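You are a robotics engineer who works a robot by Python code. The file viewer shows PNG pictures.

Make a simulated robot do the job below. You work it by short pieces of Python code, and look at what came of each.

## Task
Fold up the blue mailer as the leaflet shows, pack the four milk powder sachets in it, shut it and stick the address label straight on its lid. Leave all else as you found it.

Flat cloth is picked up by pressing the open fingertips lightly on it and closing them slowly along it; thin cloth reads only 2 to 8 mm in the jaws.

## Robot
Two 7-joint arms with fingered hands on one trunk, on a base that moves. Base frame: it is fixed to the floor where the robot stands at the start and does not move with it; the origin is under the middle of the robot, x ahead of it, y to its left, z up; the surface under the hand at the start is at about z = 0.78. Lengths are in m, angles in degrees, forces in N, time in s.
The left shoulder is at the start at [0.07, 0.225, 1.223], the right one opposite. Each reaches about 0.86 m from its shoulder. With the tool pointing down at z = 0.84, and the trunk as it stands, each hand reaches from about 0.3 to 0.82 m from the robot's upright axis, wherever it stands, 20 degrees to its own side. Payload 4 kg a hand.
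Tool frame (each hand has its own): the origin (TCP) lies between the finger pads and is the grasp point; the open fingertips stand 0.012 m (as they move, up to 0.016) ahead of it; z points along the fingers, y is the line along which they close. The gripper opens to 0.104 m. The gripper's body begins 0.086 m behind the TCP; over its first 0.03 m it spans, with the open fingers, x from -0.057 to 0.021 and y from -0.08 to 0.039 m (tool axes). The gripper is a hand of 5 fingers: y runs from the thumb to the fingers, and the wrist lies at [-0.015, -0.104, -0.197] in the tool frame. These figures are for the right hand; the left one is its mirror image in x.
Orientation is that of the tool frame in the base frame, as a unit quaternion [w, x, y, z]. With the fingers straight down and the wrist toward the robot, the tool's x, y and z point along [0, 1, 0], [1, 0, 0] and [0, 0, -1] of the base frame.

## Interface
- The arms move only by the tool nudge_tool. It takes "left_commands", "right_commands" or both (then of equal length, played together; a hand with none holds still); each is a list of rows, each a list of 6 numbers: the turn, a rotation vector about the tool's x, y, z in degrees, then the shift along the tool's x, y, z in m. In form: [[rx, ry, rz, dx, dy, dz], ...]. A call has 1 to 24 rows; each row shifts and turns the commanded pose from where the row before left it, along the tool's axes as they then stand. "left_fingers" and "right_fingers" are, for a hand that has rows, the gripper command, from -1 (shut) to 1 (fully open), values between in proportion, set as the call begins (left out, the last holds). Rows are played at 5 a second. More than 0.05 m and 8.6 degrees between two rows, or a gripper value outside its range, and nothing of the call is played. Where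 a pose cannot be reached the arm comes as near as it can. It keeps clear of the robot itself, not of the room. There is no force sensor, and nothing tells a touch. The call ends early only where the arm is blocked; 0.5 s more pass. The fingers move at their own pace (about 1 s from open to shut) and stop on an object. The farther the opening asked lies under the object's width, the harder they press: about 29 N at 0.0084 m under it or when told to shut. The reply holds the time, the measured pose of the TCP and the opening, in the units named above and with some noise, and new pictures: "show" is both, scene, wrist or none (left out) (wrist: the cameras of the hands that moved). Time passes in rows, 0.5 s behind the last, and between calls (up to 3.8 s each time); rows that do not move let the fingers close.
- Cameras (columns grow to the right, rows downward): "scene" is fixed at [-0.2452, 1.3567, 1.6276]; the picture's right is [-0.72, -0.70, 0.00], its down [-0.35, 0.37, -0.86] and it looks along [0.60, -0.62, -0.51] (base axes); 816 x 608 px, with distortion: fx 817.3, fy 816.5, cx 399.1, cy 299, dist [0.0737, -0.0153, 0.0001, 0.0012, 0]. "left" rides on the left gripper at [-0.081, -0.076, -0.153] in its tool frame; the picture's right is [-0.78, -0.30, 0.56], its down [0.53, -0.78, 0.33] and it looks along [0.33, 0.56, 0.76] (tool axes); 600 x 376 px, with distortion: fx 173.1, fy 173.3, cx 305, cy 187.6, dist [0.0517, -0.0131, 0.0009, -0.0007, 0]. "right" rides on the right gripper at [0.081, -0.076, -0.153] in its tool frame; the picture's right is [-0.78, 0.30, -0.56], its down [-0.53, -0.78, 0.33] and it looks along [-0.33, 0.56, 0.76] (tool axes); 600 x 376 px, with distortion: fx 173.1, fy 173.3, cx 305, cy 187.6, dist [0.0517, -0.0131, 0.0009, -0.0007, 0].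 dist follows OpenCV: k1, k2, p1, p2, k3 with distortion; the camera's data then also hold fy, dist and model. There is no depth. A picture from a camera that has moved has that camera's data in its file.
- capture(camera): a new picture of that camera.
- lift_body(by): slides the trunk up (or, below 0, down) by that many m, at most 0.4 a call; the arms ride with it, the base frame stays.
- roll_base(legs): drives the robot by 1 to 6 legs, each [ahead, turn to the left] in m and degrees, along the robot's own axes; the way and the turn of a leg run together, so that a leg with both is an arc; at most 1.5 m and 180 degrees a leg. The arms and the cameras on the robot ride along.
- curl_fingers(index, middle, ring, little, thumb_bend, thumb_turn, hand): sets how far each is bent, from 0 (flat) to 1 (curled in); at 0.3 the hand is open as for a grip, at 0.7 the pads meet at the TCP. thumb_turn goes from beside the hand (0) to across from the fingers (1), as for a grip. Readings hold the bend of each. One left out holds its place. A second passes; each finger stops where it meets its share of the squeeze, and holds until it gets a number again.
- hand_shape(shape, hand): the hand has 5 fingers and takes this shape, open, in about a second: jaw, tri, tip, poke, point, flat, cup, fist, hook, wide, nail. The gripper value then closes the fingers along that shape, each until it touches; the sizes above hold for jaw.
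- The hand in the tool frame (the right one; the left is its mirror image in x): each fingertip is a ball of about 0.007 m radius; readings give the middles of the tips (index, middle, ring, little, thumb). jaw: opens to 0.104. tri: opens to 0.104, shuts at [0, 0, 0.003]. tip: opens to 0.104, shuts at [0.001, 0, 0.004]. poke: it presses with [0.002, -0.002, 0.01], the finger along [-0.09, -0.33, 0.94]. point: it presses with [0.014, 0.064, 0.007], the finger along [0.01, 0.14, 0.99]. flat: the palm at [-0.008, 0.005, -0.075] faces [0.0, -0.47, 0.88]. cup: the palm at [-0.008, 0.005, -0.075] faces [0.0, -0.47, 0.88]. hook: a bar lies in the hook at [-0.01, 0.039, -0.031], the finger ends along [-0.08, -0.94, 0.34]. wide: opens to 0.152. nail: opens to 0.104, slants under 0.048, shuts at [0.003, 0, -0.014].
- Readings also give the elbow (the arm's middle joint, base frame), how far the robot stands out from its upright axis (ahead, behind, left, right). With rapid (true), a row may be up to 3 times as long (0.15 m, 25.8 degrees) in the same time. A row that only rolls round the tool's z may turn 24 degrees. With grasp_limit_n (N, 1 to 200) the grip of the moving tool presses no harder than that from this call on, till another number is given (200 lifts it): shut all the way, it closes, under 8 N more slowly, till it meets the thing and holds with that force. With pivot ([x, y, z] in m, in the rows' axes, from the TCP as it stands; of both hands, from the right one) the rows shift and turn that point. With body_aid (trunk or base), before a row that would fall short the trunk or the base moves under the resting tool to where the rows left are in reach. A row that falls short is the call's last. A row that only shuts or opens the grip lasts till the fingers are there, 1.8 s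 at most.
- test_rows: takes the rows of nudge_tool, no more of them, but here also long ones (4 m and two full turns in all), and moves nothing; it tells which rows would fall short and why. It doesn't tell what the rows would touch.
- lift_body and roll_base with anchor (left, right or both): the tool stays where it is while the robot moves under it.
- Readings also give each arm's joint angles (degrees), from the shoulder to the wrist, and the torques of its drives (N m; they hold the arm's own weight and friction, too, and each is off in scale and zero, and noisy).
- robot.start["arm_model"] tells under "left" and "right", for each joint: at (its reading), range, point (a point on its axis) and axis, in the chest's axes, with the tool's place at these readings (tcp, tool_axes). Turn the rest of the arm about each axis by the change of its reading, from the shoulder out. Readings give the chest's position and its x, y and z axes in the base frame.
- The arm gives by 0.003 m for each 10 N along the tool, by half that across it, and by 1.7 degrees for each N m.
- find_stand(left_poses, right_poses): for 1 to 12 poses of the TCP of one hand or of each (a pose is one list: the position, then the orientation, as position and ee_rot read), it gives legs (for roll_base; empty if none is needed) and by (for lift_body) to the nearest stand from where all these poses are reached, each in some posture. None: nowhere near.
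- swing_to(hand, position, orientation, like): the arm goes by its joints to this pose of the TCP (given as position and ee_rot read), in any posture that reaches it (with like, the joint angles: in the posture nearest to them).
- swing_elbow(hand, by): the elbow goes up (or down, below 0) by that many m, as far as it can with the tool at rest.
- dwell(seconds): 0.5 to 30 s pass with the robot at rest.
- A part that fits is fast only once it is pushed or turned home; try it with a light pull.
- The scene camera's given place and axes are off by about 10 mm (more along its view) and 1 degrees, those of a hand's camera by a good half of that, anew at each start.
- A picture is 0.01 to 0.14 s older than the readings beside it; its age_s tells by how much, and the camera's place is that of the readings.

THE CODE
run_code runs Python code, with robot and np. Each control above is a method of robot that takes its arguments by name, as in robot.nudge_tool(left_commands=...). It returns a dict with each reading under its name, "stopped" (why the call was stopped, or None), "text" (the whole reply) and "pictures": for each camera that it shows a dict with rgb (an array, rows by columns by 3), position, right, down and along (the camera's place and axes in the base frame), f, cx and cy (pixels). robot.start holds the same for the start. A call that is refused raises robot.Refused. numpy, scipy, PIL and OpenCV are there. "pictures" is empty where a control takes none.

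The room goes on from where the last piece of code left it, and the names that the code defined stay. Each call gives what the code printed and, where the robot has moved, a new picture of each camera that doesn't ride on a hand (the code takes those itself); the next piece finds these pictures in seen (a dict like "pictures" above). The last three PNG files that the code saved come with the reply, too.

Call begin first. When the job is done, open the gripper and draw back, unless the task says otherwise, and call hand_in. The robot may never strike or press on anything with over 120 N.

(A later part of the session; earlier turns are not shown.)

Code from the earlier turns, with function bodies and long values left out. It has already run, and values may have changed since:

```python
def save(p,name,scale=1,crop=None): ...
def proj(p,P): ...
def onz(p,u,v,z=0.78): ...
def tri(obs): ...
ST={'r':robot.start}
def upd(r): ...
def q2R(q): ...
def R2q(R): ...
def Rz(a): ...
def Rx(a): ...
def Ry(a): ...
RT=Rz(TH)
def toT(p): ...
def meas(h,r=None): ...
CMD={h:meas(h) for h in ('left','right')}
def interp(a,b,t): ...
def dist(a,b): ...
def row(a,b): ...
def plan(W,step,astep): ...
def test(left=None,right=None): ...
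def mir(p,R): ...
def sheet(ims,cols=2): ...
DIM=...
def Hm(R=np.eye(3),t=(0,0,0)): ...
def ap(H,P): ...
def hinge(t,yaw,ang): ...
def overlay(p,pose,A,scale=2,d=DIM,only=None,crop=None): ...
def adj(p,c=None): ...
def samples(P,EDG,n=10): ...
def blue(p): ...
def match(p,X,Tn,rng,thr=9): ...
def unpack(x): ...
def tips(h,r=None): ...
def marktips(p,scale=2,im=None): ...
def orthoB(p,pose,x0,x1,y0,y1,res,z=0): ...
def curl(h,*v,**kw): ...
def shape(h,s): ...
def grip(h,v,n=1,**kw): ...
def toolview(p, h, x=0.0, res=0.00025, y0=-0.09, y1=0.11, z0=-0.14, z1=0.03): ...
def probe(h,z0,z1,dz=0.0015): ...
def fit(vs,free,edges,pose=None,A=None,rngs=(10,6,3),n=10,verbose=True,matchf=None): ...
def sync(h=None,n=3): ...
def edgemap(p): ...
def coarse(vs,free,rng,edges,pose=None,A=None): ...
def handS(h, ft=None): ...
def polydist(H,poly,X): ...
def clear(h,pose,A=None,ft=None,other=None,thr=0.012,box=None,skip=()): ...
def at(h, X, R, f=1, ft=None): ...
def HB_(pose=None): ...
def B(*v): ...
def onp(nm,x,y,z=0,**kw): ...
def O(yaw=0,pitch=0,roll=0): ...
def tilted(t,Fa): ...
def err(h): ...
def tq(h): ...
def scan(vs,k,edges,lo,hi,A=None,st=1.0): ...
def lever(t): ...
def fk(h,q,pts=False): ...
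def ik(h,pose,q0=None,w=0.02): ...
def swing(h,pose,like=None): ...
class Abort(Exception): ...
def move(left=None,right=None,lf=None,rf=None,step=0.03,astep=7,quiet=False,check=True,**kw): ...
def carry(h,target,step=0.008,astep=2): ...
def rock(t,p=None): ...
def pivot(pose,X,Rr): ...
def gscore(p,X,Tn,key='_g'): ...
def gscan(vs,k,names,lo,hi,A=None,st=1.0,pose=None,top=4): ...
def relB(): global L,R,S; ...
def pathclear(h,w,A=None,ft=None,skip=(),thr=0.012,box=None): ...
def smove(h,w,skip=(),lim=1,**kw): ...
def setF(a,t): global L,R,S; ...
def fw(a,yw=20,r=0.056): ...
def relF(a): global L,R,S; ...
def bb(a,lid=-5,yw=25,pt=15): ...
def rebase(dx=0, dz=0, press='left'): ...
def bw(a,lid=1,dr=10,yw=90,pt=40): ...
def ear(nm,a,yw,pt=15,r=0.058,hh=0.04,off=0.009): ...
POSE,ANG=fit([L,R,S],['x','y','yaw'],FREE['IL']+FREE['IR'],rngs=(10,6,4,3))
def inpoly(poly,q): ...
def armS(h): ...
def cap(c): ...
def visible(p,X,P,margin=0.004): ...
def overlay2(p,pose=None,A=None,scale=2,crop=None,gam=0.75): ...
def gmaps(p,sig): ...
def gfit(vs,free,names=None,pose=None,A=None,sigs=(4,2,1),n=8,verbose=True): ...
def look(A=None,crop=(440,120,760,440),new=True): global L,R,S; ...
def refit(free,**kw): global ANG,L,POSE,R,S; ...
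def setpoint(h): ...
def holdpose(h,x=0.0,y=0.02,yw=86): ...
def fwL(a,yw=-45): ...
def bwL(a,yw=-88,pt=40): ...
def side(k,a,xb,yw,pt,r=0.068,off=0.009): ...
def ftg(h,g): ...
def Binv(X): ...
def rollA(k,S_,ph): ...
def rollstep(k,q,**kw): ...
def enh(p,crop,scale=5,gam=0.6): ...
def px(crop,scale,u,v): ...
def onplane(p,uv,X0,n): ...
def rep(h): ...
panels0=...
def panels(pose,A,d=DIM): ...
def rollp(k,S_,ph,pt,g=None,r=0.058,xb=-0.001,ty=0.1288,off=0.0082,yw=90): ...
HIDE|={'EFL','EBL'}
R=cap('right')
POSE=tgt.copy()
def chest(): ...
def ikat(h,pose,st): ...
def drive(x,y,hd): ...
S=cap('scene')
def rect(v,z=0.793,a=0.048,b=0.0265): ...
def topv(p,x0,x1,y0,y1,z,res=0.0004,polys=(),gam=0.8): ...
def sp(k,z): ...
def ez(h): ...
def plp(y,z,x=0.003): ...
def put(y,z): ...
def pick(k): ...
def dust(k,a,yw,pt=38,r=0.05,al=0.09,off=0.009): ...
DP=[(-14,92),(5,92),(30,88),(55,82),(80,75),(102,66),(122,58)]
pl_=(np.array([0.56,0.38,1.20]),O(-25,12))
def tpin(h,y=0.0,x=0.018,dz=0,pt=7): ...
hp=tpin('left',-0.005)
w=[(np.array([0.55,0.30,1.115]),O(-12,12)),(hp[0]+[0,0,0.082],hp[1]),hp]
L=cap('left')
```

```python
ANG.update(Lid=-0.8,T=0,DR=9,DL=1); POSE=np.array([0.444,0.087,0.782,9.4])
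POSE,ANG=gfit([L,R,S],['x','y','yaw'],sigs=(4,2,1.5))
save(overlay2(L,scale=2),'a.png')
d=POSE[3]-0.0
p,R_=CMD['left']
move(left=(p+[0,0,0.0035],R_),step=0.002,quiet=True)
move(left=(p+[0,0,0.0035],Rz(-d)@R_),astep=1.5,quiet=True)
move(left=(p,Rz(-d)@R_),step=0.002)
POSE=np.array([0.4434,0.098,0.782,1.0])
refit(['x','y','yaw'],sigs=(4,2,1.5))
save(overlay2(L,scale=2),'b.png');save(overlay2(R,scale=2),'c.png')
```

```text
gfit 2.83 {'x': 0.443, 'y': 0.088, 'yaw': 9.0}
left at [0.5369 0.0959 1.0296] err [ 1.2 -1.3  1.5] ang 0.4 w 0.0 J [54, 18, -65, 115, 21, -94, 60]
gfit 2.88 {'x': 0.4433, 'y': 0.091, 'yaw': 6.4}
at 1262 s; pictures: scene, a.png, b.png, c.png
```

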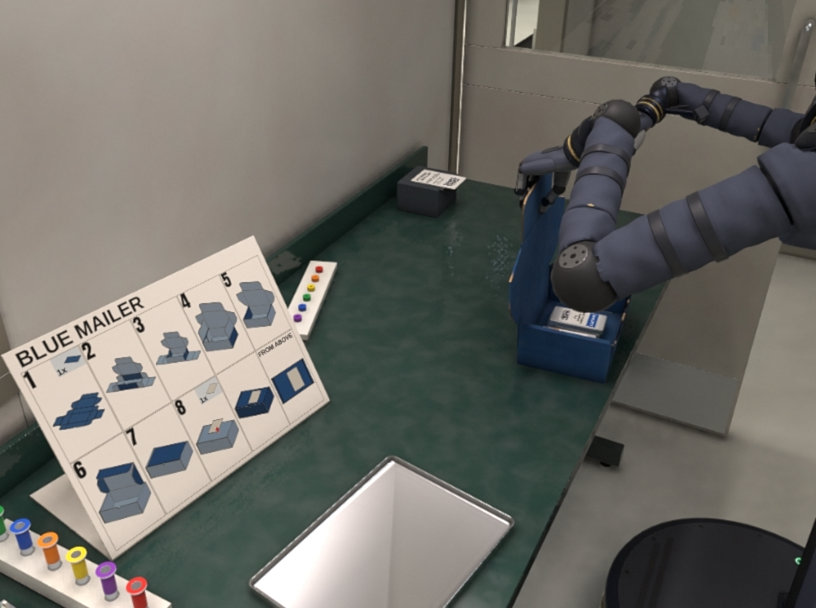

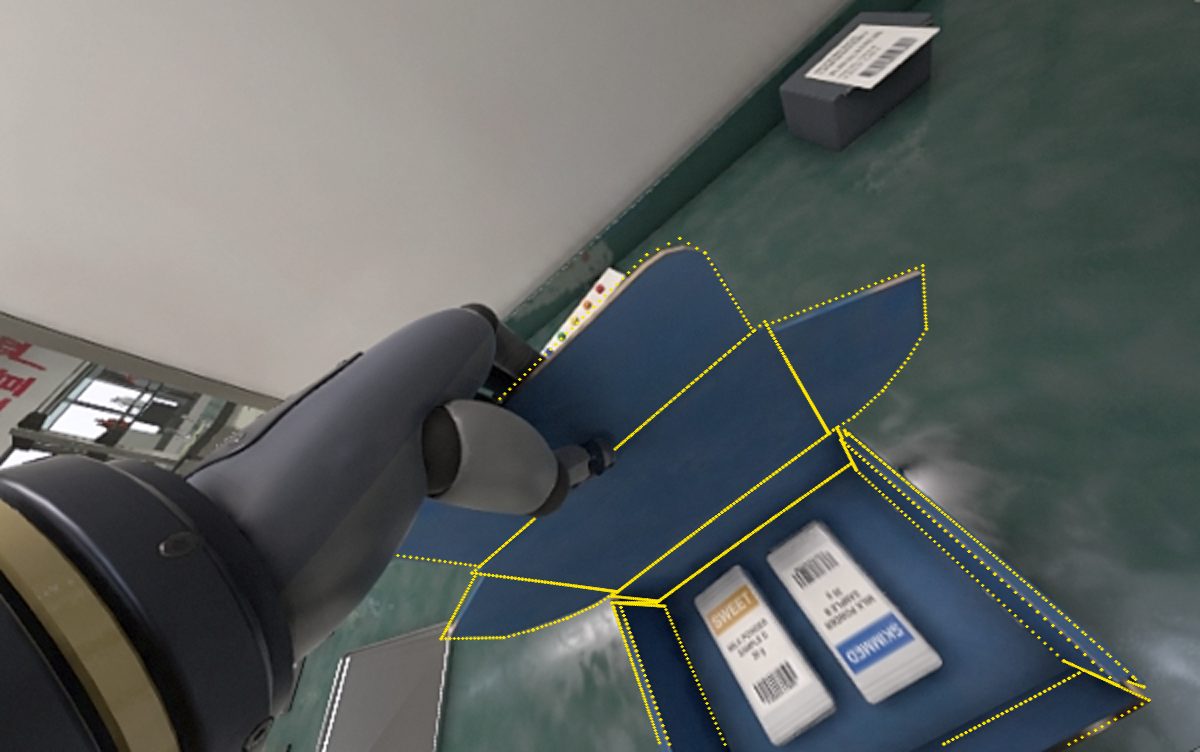

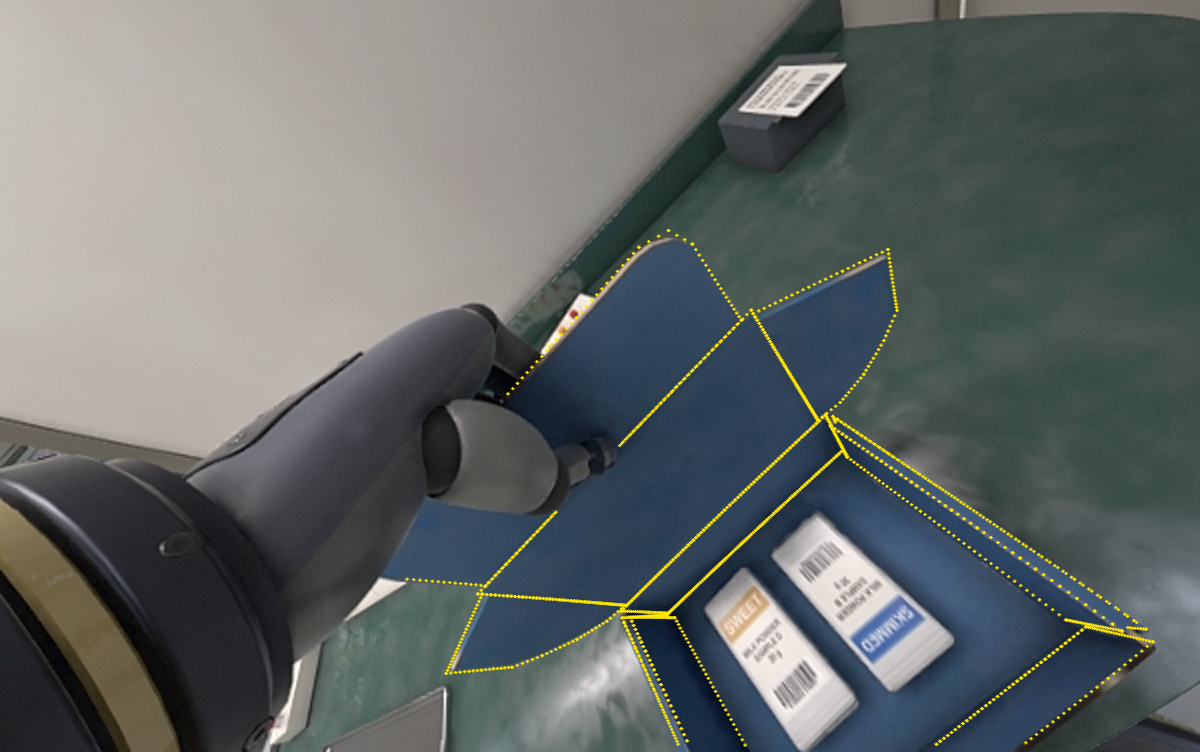

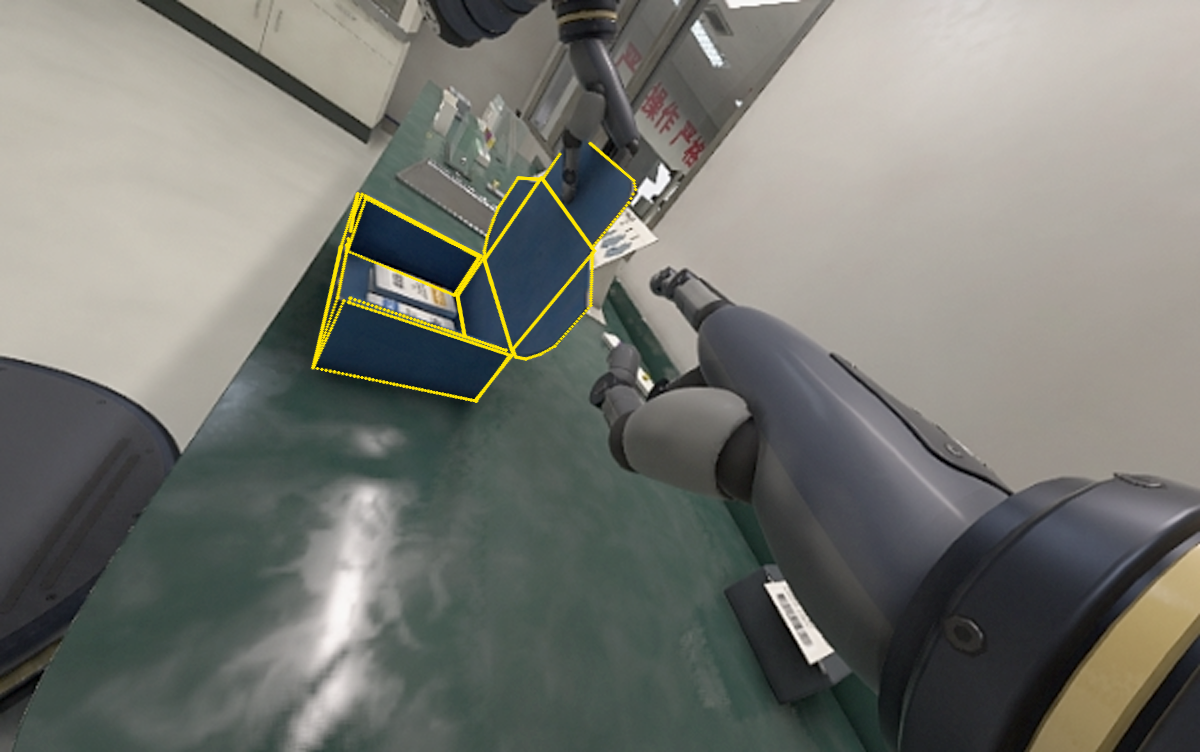

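```python
def tpin(h,y=0.0,x=0.018,dz=0,pt=7,dy=12):
    s=1 if h=='left' else -1
    return (onp('T',x,y,0)+[0,0,dz],O(POSE[3]-s*dy,pt))
p,R_=CMD['left']
move(left=(p+[0,0,0.0035],R_),step=0.002,quiet=True)
grip('left',-0.3,3)
hp=tpin('left',-0.065)
smove('left',[hp],step=0.02)
grip('left',-1,5)
move(left=(hp[0]+[0,0,-0.005],hp[1]),step=0.002); print(tq('left'))
refit(['x','y','yaw'],sigs=(4,2,1.5))
p0=dust('R',-10,90)
w=[(p0[0]+[0.005,-0.07,0.0],p0[1]),p0]
print(pathclear('right',w,thr=0.02))
test(right=w+[dust('R',a,yw) for a,yw in DP[1:]])
save(overlay2(L,scale=2),'b.png');save(overlay2(R,scale=2),'c.png')
```

```text
left at [0.5426 0.0365 1.0294] err [ 0.3 -0.2 -2.2] ang 0.3 w 0.0371 J [56, 6, -68, 106, 16, -99, 66]
left at [0.543  0.0366 1.0299] err [ 0.7 -0.1  3.3] ang 0.2 w 0.0001 J [56, 6, -68, 105, 15, -99, 66]
[10.86 -2.06  4.33  2.1  -0.13  0.2  -0.03]
gfit 2.85 {'x': 0.4436, 'y': 0.095, 'yaw': 4.9}
{'DR': ('idxT', 18, 1.0)}
right hand would fall short: row 1 (row 1: the arm is stretched; short by 0.01 m and 2.0 degrees; another posture of the arm reaches the last pose; with body_aid the robot looks for a place from which the rows are in reach)
right fingertips at the last pose, as now bent (base frame): [[0.472, 0.14, 0.956], [0.473, 0.037, 0.917], [0.486, 0.029, 0.921], [0.497, 0.023, 0.923], [0.455, 0.091, 0.916]]
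at 1269 s; pictures: scene, b.png, c.png
```

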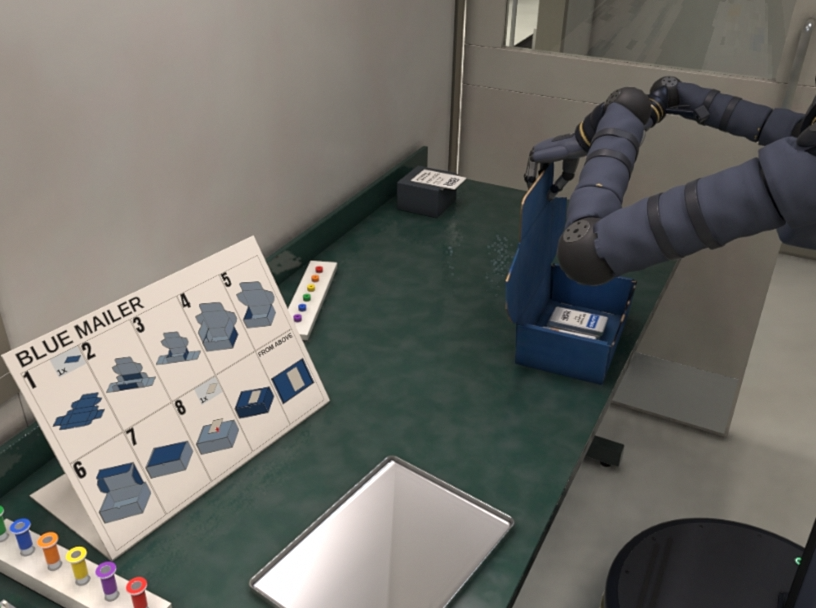

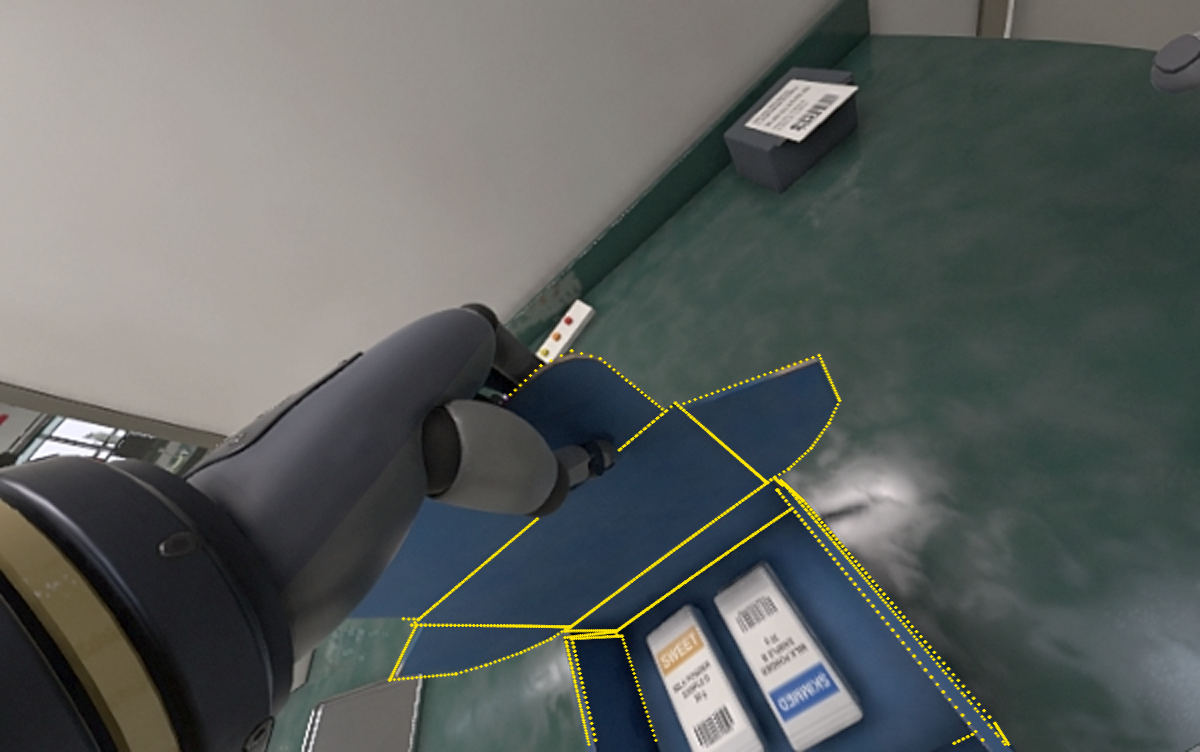

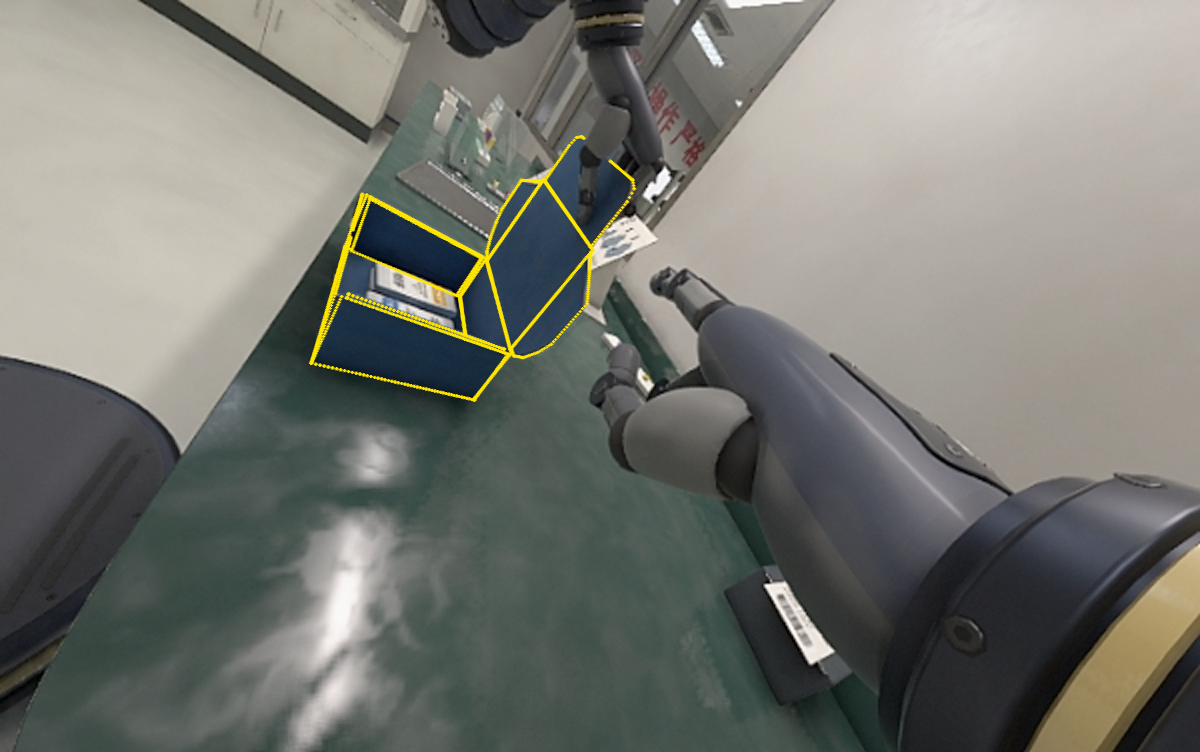

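```python
DP=[(-7,77),(10,79),(30,80),(55,78),(80,72),(102,64),(122,58)]
p0=dust('R',*DP[0])
w=[(p0[0]+[-0.003,-0.05,0.0],p0[1]),p0]
print(pathclear('right',w,thr=0.02))
smove('right',w,step=0.025)
smove('right',[dust('R',a,yw) for a,yw in DP[1:4]],skip=('DR',),step=0.01,astep=4)
ANG['DR']=52
refit(['x','y','yaw','DR','Lid'],sigs=(4,2,1.5))
save(overlay2(L,scale=2),'b.png');save(overlay2(R,scale=2),'c.png')
```

```text
{'DR': ('idx2', 13, 0.94)}
right at [ 0.5623 -0.1159  0.8732] err [-0.5  1.3  1.5] ang 0.3 w 0.0508 J [23, 29, -8, 59, 105, -87, -97]
right at [ 0.5108 -0.1096  0.8756] err [-1.4 -0.6  0.7] ang 0.6 w 0.0508 J [12, 32, -6, 74, 108, -84, -93]
gfit 2.68 {'x': 0.4435, 'y': 0.0945, 'yaw': 4.5, 'DR': 56.0, 'Lid': -0.8}
at 1274 s; pictures: scene, b.png, c.png
```

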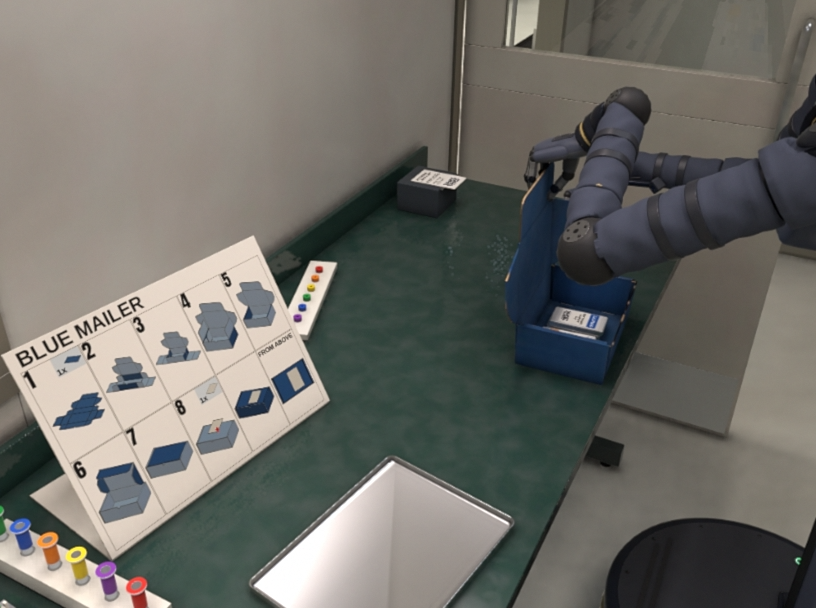

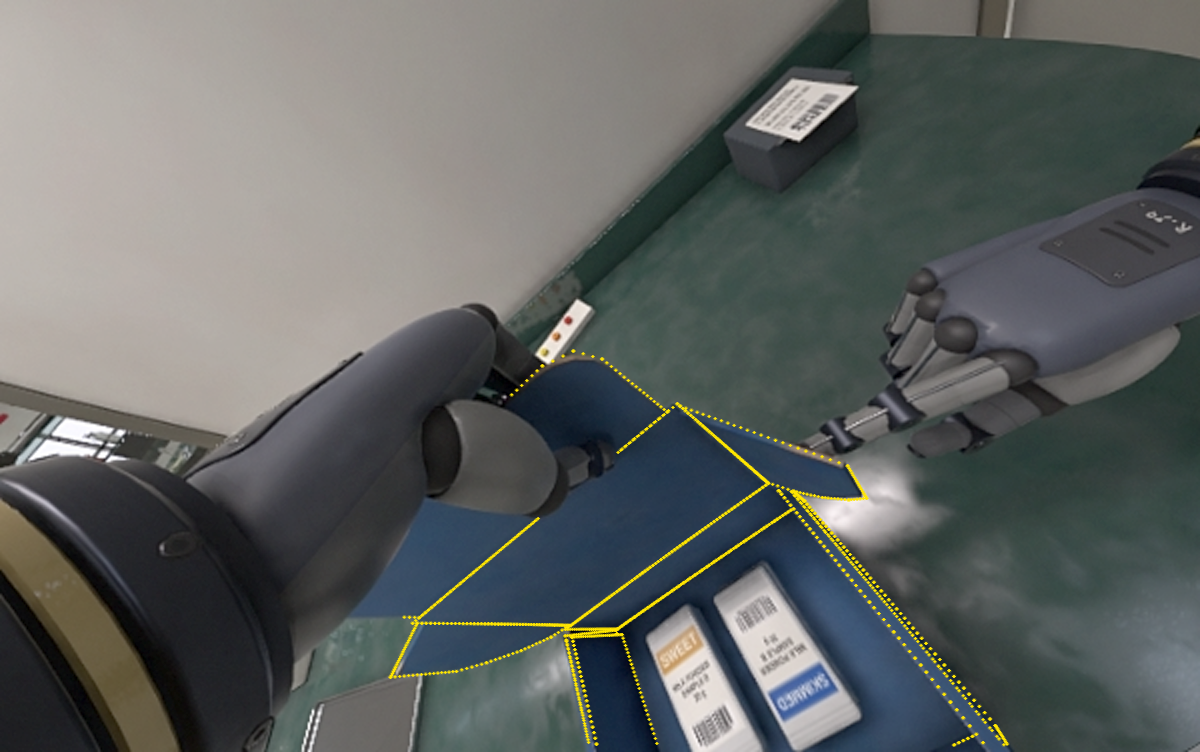

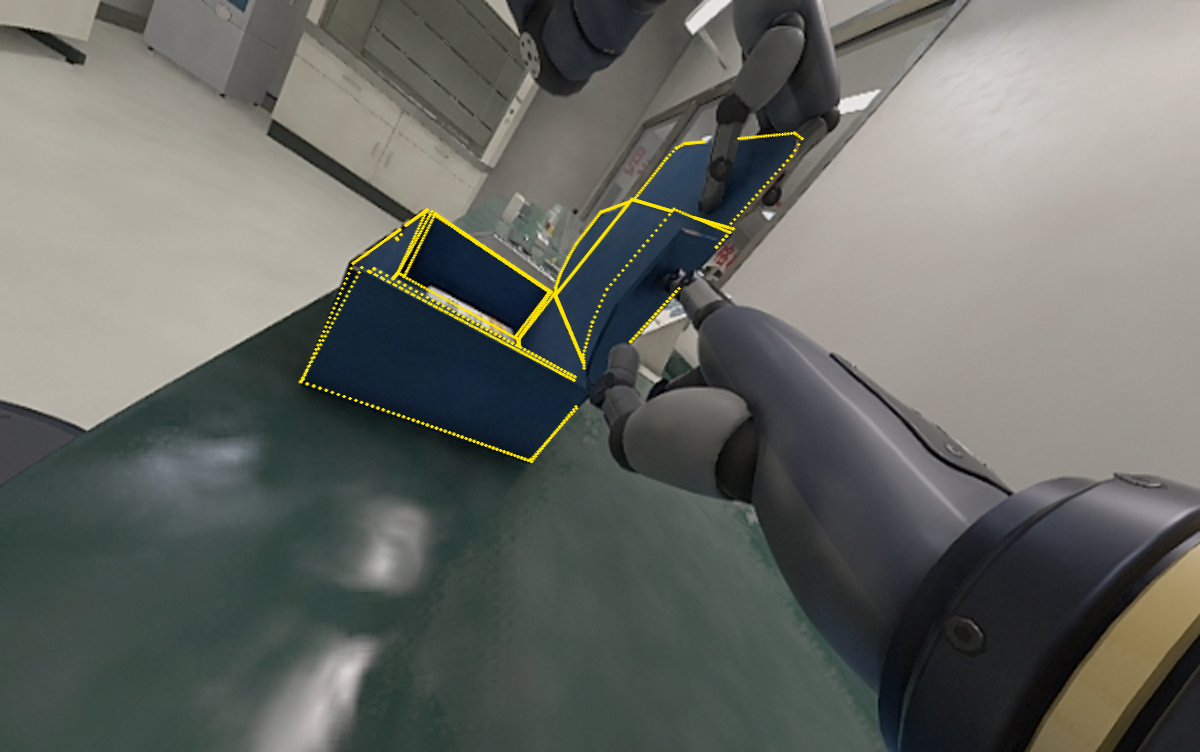

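```python
DP[-1]=(125,56)
smove('right',[dust('R',a,yw) for a,yw in DP[4:]],skip=('DR',),step=0.01,astep=4)
ANG['DR']=122
refit(['x','y','yaw','DR','Lid'],sigs=(4,2,1.5))
save(overlay2(L,scale=2),'a.png')
upd(robot.dwell(seconds=20))
smove('right',[dust('R',105,62),dust('R',85,70),dust('R',70,72)],skip=('DR',),step=0.01,astep=4)
ANG['DR']=98
refit(['x','y','yaw','DR','Lid'],sigs=(5,2.5,1.5))
save(overlay2(L,scale=2),'b.png');save(overlay2(R,scale=2),'c.png')
```

```text
right at [ 0.4713 -0.0502  0.8765] err [-1.1  0.5  0.9] ang 0.4 w 0.0534 J [-11, 25, 0, 102, 97, -55, -80]
gfit 2.82 {'x': 0.4425, 'y': 0.0935, 'yaw': 4.1, 'DR': 121.0, 'Lid': -0.8}
right at [ 0.4923 -0.1006  0.8765] err [-0.6  1.   1.1] ang 0.3 w 0.0507 J [3, 31, -2, 84, 107, -76, -90]
gfit 2.57 {'x': 0.4433, 'y': 0.0935, 'yaw': 4.1, 'DR': 106.2, 'Lid': -0.4}
at 1298 s; pictures: scene, a.png, b.png, c.png
```

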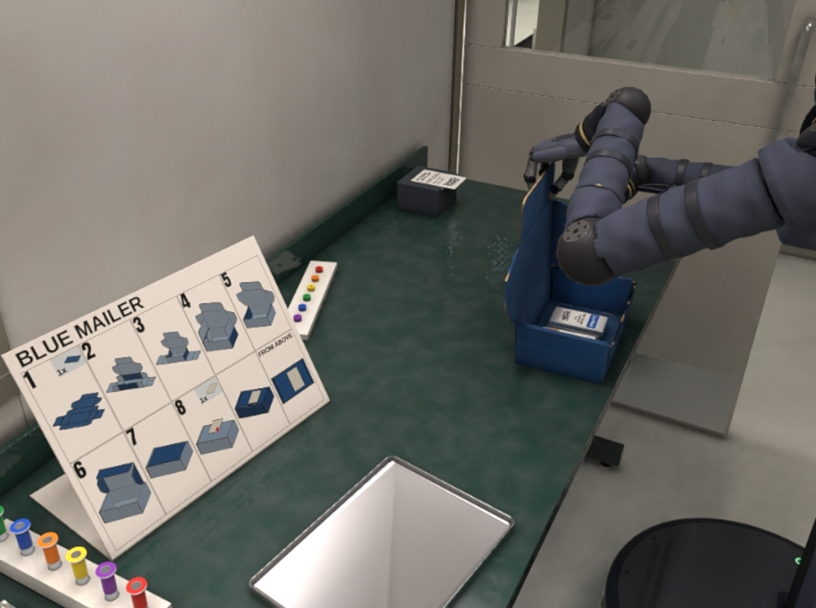

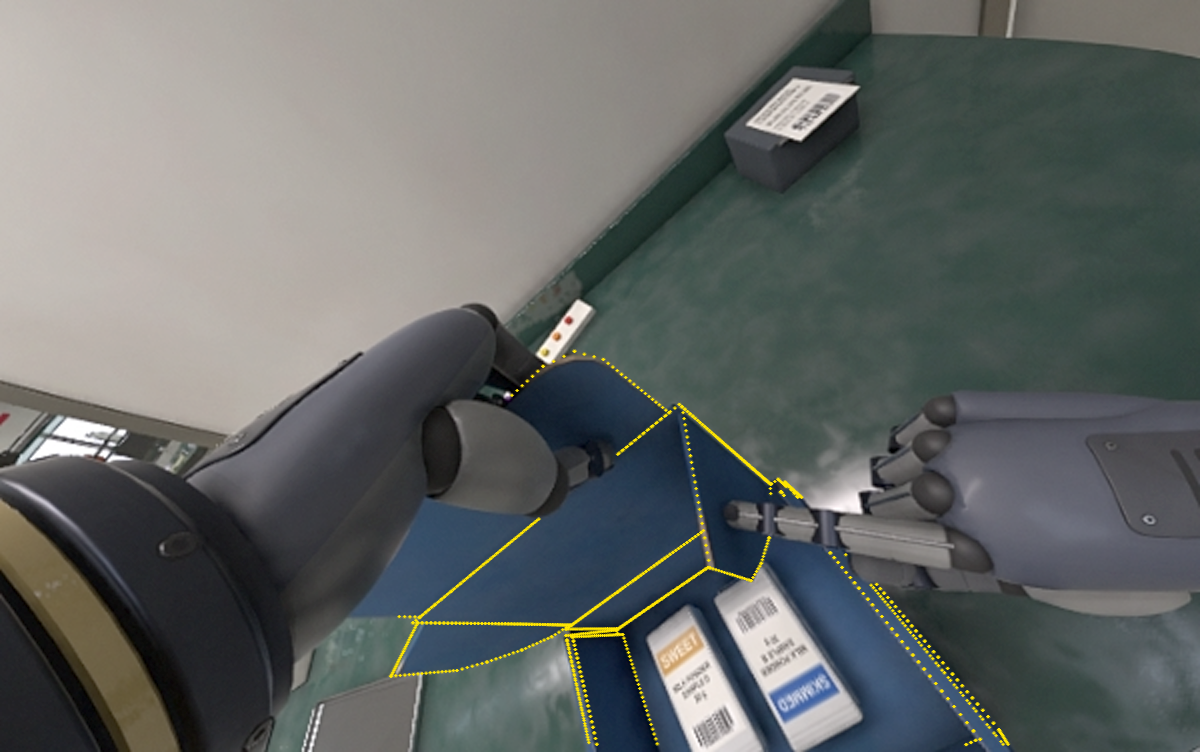

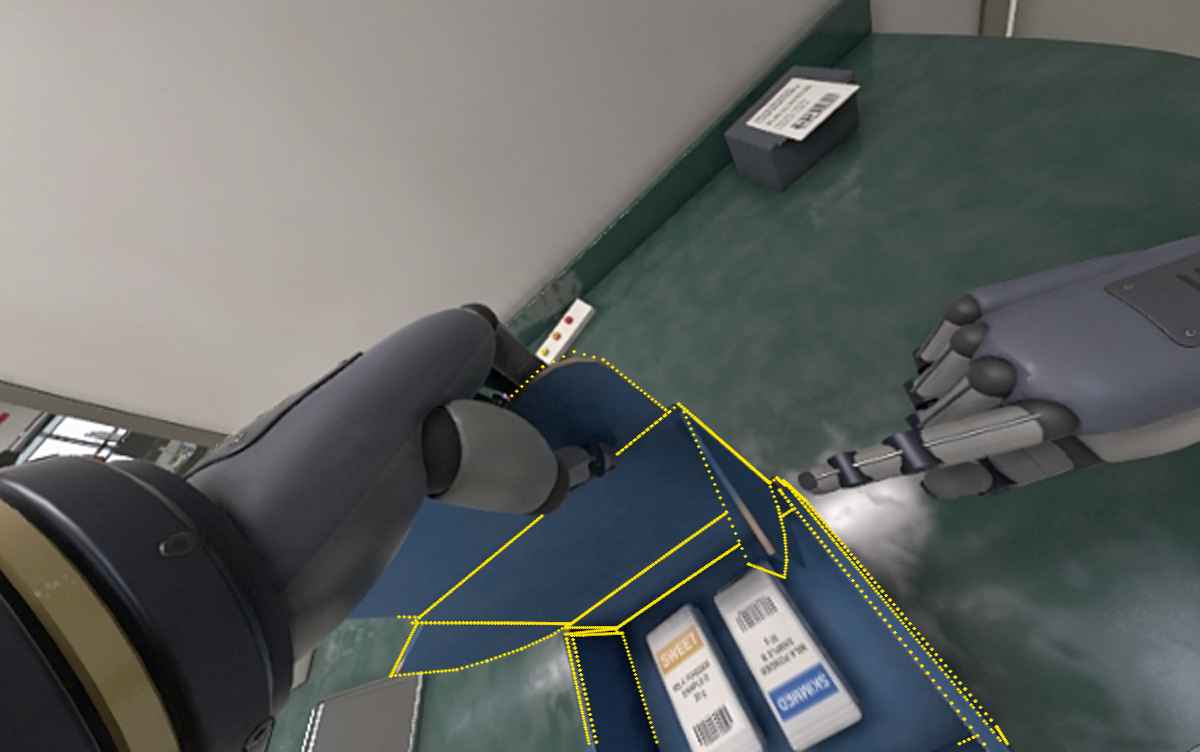

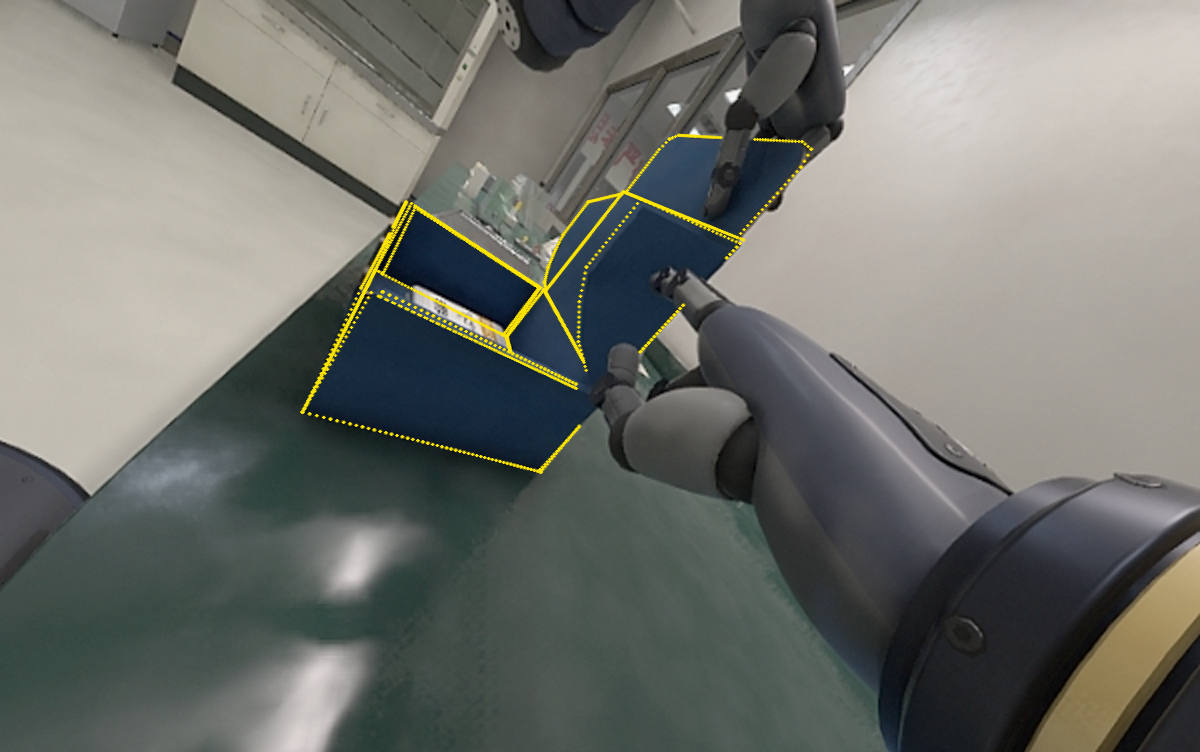

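```python
save(np.hstack([enh(L,(330,190,420,300),7,0.6),enh(R,(280,85,380,195),7,0.55)]),'a.png')
for a in (85,90,95,100): print(a,np.round(proj(L,onp('DR',0.071,0.113,0,DR=a)[None])*2),np.round(proj(R,onp('DR',0.071,0.113,0,DR=a)[None])*2))
```

```text
85 [[807. 540.]] [[648. 213.]]
90 [[795. 548.]] [[643. 210.]]
95 [[783. 555.]] [[639. 208.]]
100 [[770. 560.]] [[636. 208.]]
at 1298 s; pictures: a.png
```

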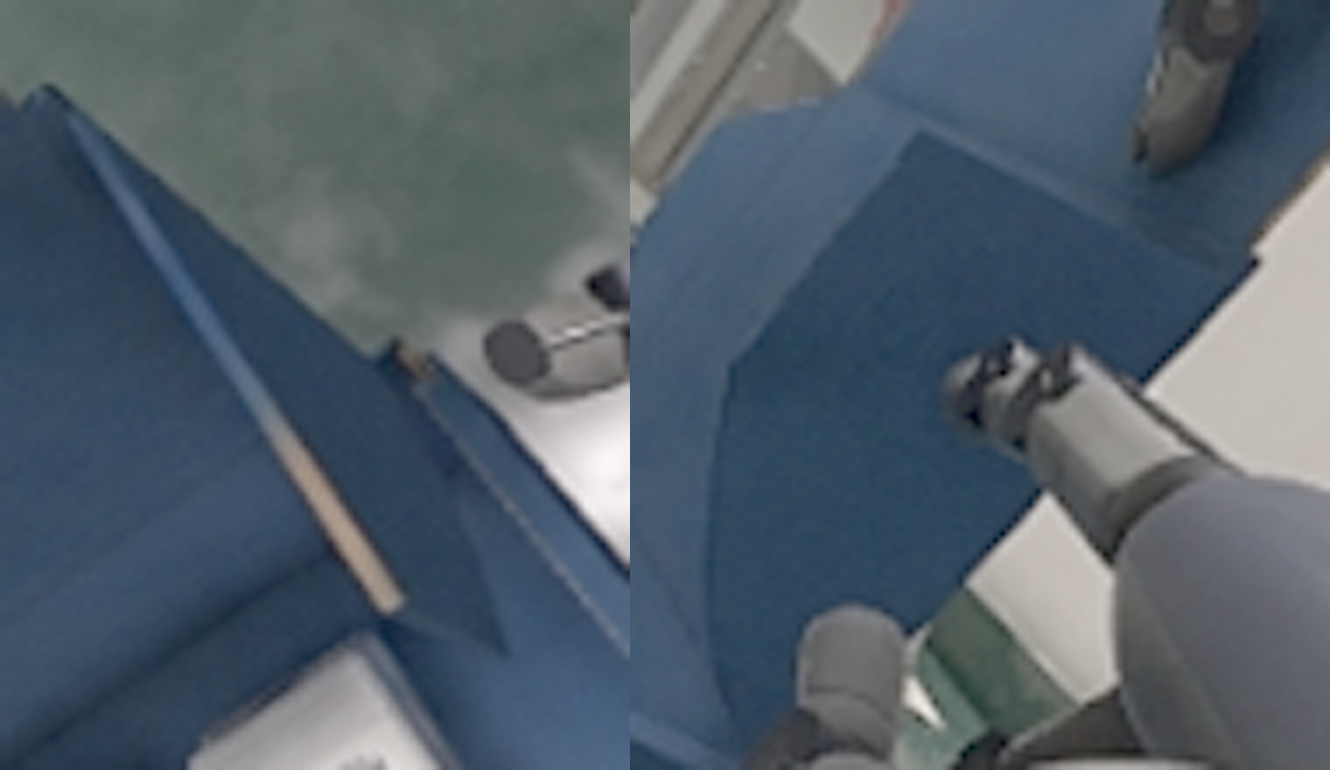

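```python
cl=(330,190,420,300);cr=(280,85,380,195)
HL=panels(POSE,ANG)['Lid'][0]
for nm,a,b in (('top',(395,610),(920-630,132)),('low',(503,655),(735-630,368)),('root',(60,100),(1255-630,265))):
    X,e=tri([(L,*px(cl,7,*a)),(R,*px(cr,7,*b))]); q=ap(np.linalg.inv(HL),X)[0]
    print(nm,np.round(q,4),np.round(e,4),'angle %.1f'%np.degrees(np.arctan2(q[2],-(q[1]+0.111))),'r %.4f'%np.hypot(q[2],q[1]+0.111))
```

```text
top [ 0.1155 -0.1018  0.0686] [0.0002 0.0002] angle 97.6 r 0.0693
low [ 0.064  -0.1026  0.0681] [0.0003 0.0003] angle 97.0 r 0.0687
root [ 0.1459 -0.1086 -0.002 ] [0.0005 0.0005] angle -141.3 r 0.0031
at 1298 s; pictures: none, as the robot has not moved
```

```python
ANG['DR']=97.5
def panels(pose,A,d=DIM):
    P=panels0(pose,A,d)
    for nm,s in (('DL',1),('DR',-1)):
        P[nm]=(P[nm][0],[(x,-s*y) for x,y in [(0,0.002),(0.02,0.006),(0.042,0.022),(0.059,0.044),(0.069,0.064),(0.069,0.1155),(0,0.144)]])
    return {k:v for k,v in P.items() if k not in HIDE}
p,R_=CMD['right']
smove('right',[(p+[-0.01,-0.07,0.02],R_),(np.array([0.53,-0.20,1.06]),O(30,20))],step=0.03)
shape('right','jaw'); grip('right',-0.1,3)
p,R_=CMD['left']
move(left=(p+[0,0,0.005],R_),step=0.003,quiet=True); grip('left',-0.2,3)
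smove('left',[(p+[0,0,0.088],R_),(np.array([0.55,0.32,1.11]),O(-25,15)),(np.array([0.51,0.43,0.98]),O(-68,30))],step=0.03)
setpoint('left')
refit(['x','y','yaw','Lid','T'],sigs=(3,1.5))
hp=tpin('right',0.065)
w=[(np.array([0.55,-0.10,1.115]),O(18,12)),(hp[0]+[0,0,0.082],hp[1]),hp]
print(pathclear('right',w,thr=0.02))
smove('right',w,step=0.025)
grip('right',-1,5)
move(right=(hp[0]+[0,0,-0.005],hp[1]),step=0.002); print(tq('right'))
refit(['x','y','yaw'],sigs=(5,2.5,1.5))
save(overlay2(L,scale=2),'b.png');save(overlay2(R,scale=2),'c.png')
```

```text
right at [ 0.5295 -0.1998  1.0621] err [-0.5  0.2  2.1] ang 0.4 w 0.0507 J [-5, 58, 11, 123, 70, -54, -5]
left at [0.5103 0.4304 0.9772] err [ 0.3  0.4 -2.8] ang 0.5 w 0.0413 J [17, 65, -26, 87, 136, -61, -87]
gfit 2.85 {'x': 0.4422, 'y': 0.0946, 'yaw': 4.0, 'Lid': -0.4, 'T': 0.4}
{'T': ('palm', 16, 1.0)}
right at [0.5264 0.1654 1.0315] err [-2.1 -0.5 -0.1] ang 0.2 w 0.0469 J [57, 14, -70, 113, 22, -94, 64]
right at [0.529  0.1657 1.0318] err [ 0.5 -0.2  5.2] ang 0.6 w 0.0 J [57, 14, -70, 113, 21, -94, 64]
[12.2  -1.16  4.58  2.79 -0.19  0.39 -0.13]
gfit 2.83 {'x': 0.4403, 'y': 0.0963, 'yaw': 4.5}
at 1323 s; pictures: scene, b.png, c.png
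```

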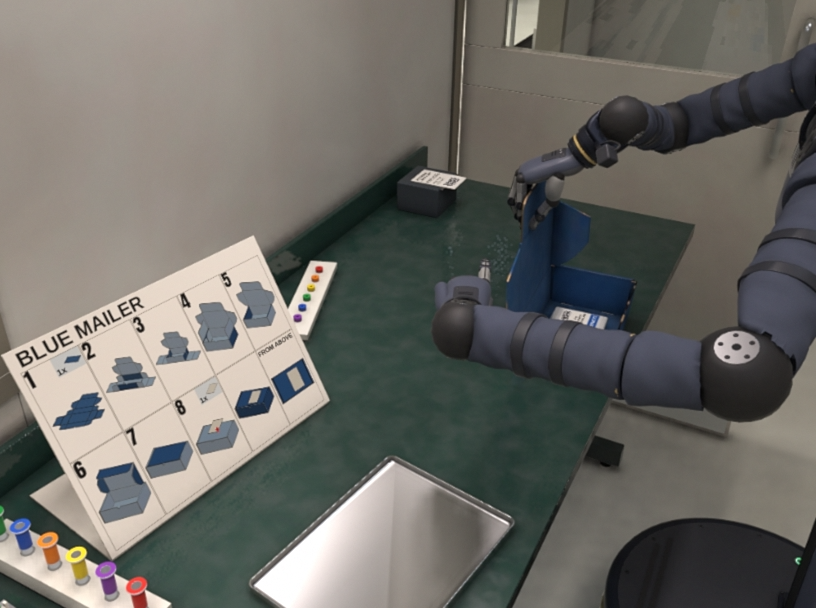

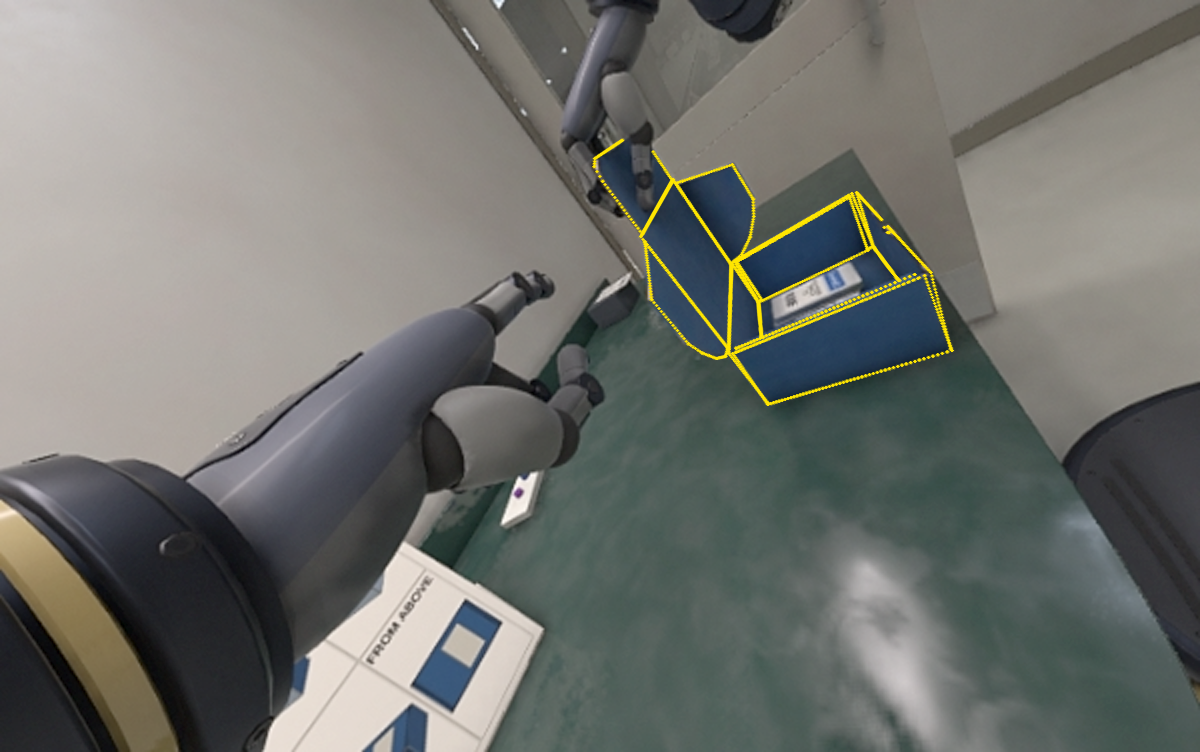

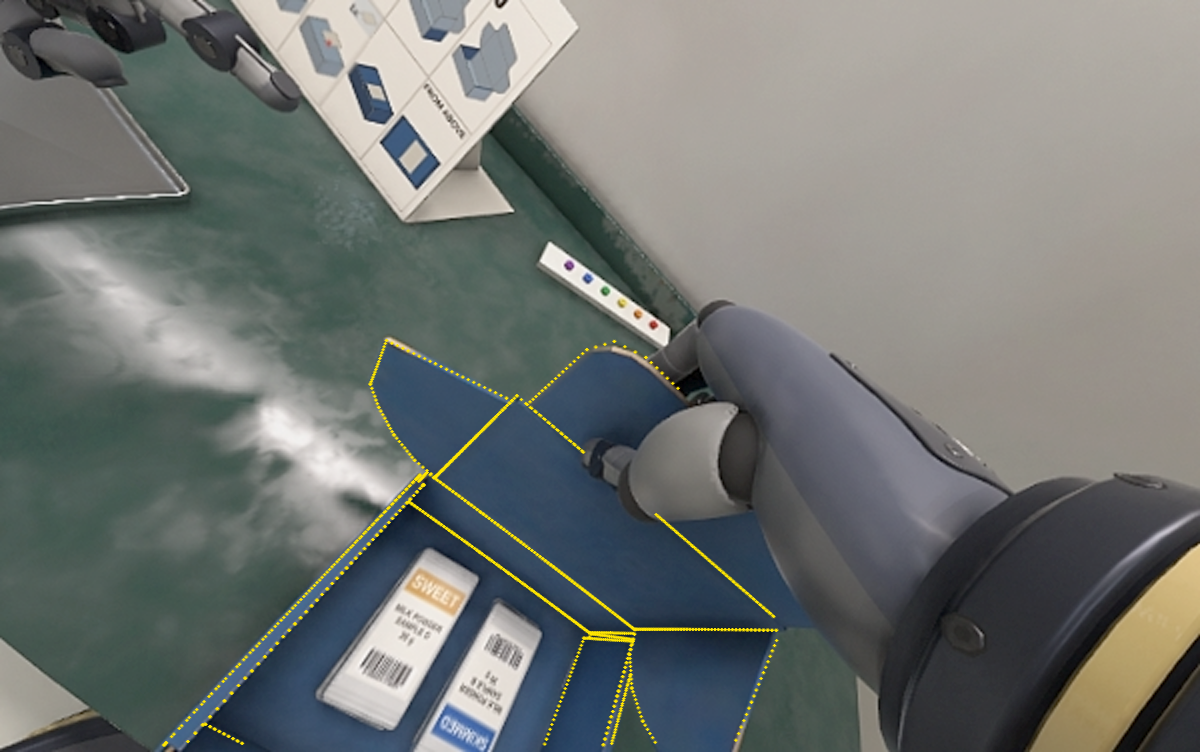

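```python
DP=[(-15,84),(5,85),(30,84),(55,80),(80,73),(102,65),(125,57)]
p0=dust('L',*DP[0],al=0.086)
w=[(p0[0]+[-0.003,0.05,0.0],p0[1]),p0]
print(pathclear('left',w,thr=0.02))
test(left=w+[dust('L',a,yw,al=0.086) for a,yw in DP[1:]])
smove('left',w,step=0.025)
smove('left',[dust('L',a,yw,al=0.086) for a,yw in DP[1:]],skip=('DL',),step=0.01,astep=4)
ANG['DL']=122
refit(['x','y','yaw','DL'],sigs=(3,1.5))
save(overlay2(L,scale=2),'b.png');save(overlay2(R,scale=2),'c.png')
```

```text
{'DL': ('idx2', 11, 1.0)}
every row is in reach
left fingertips at the last pose, as now bent (base frame): [[0.405, 0.311, 0.95], [0.337, 0.389, 0.912], [0.341, 0.404, 0.914], [0.346, 0.415, 0.917], [0.359, 0.338, 0.911]]
near {'DL': ('idx2', 11, 1.0)}
left at [0.5384 0.3218 0.8652] err [ 1.6 -1.5 -2.2] ang 0.1 w 0.0503 J [27, 40, -36, 63, 129, -72, -103]
left at [0.4461 0.2445 0.8702] err [-0.2 -0.1 -1.1] ang 0.4 w 0.0512 J [-7, 49, -31, 108, 125, -18, -93]
gfit 2.65 {'x': 0.4384, 'y': 0.0914, 'yaw': 8.1, 'DL': 120.5}
at 1329 s; pictures: scene, b.png, c.png
```

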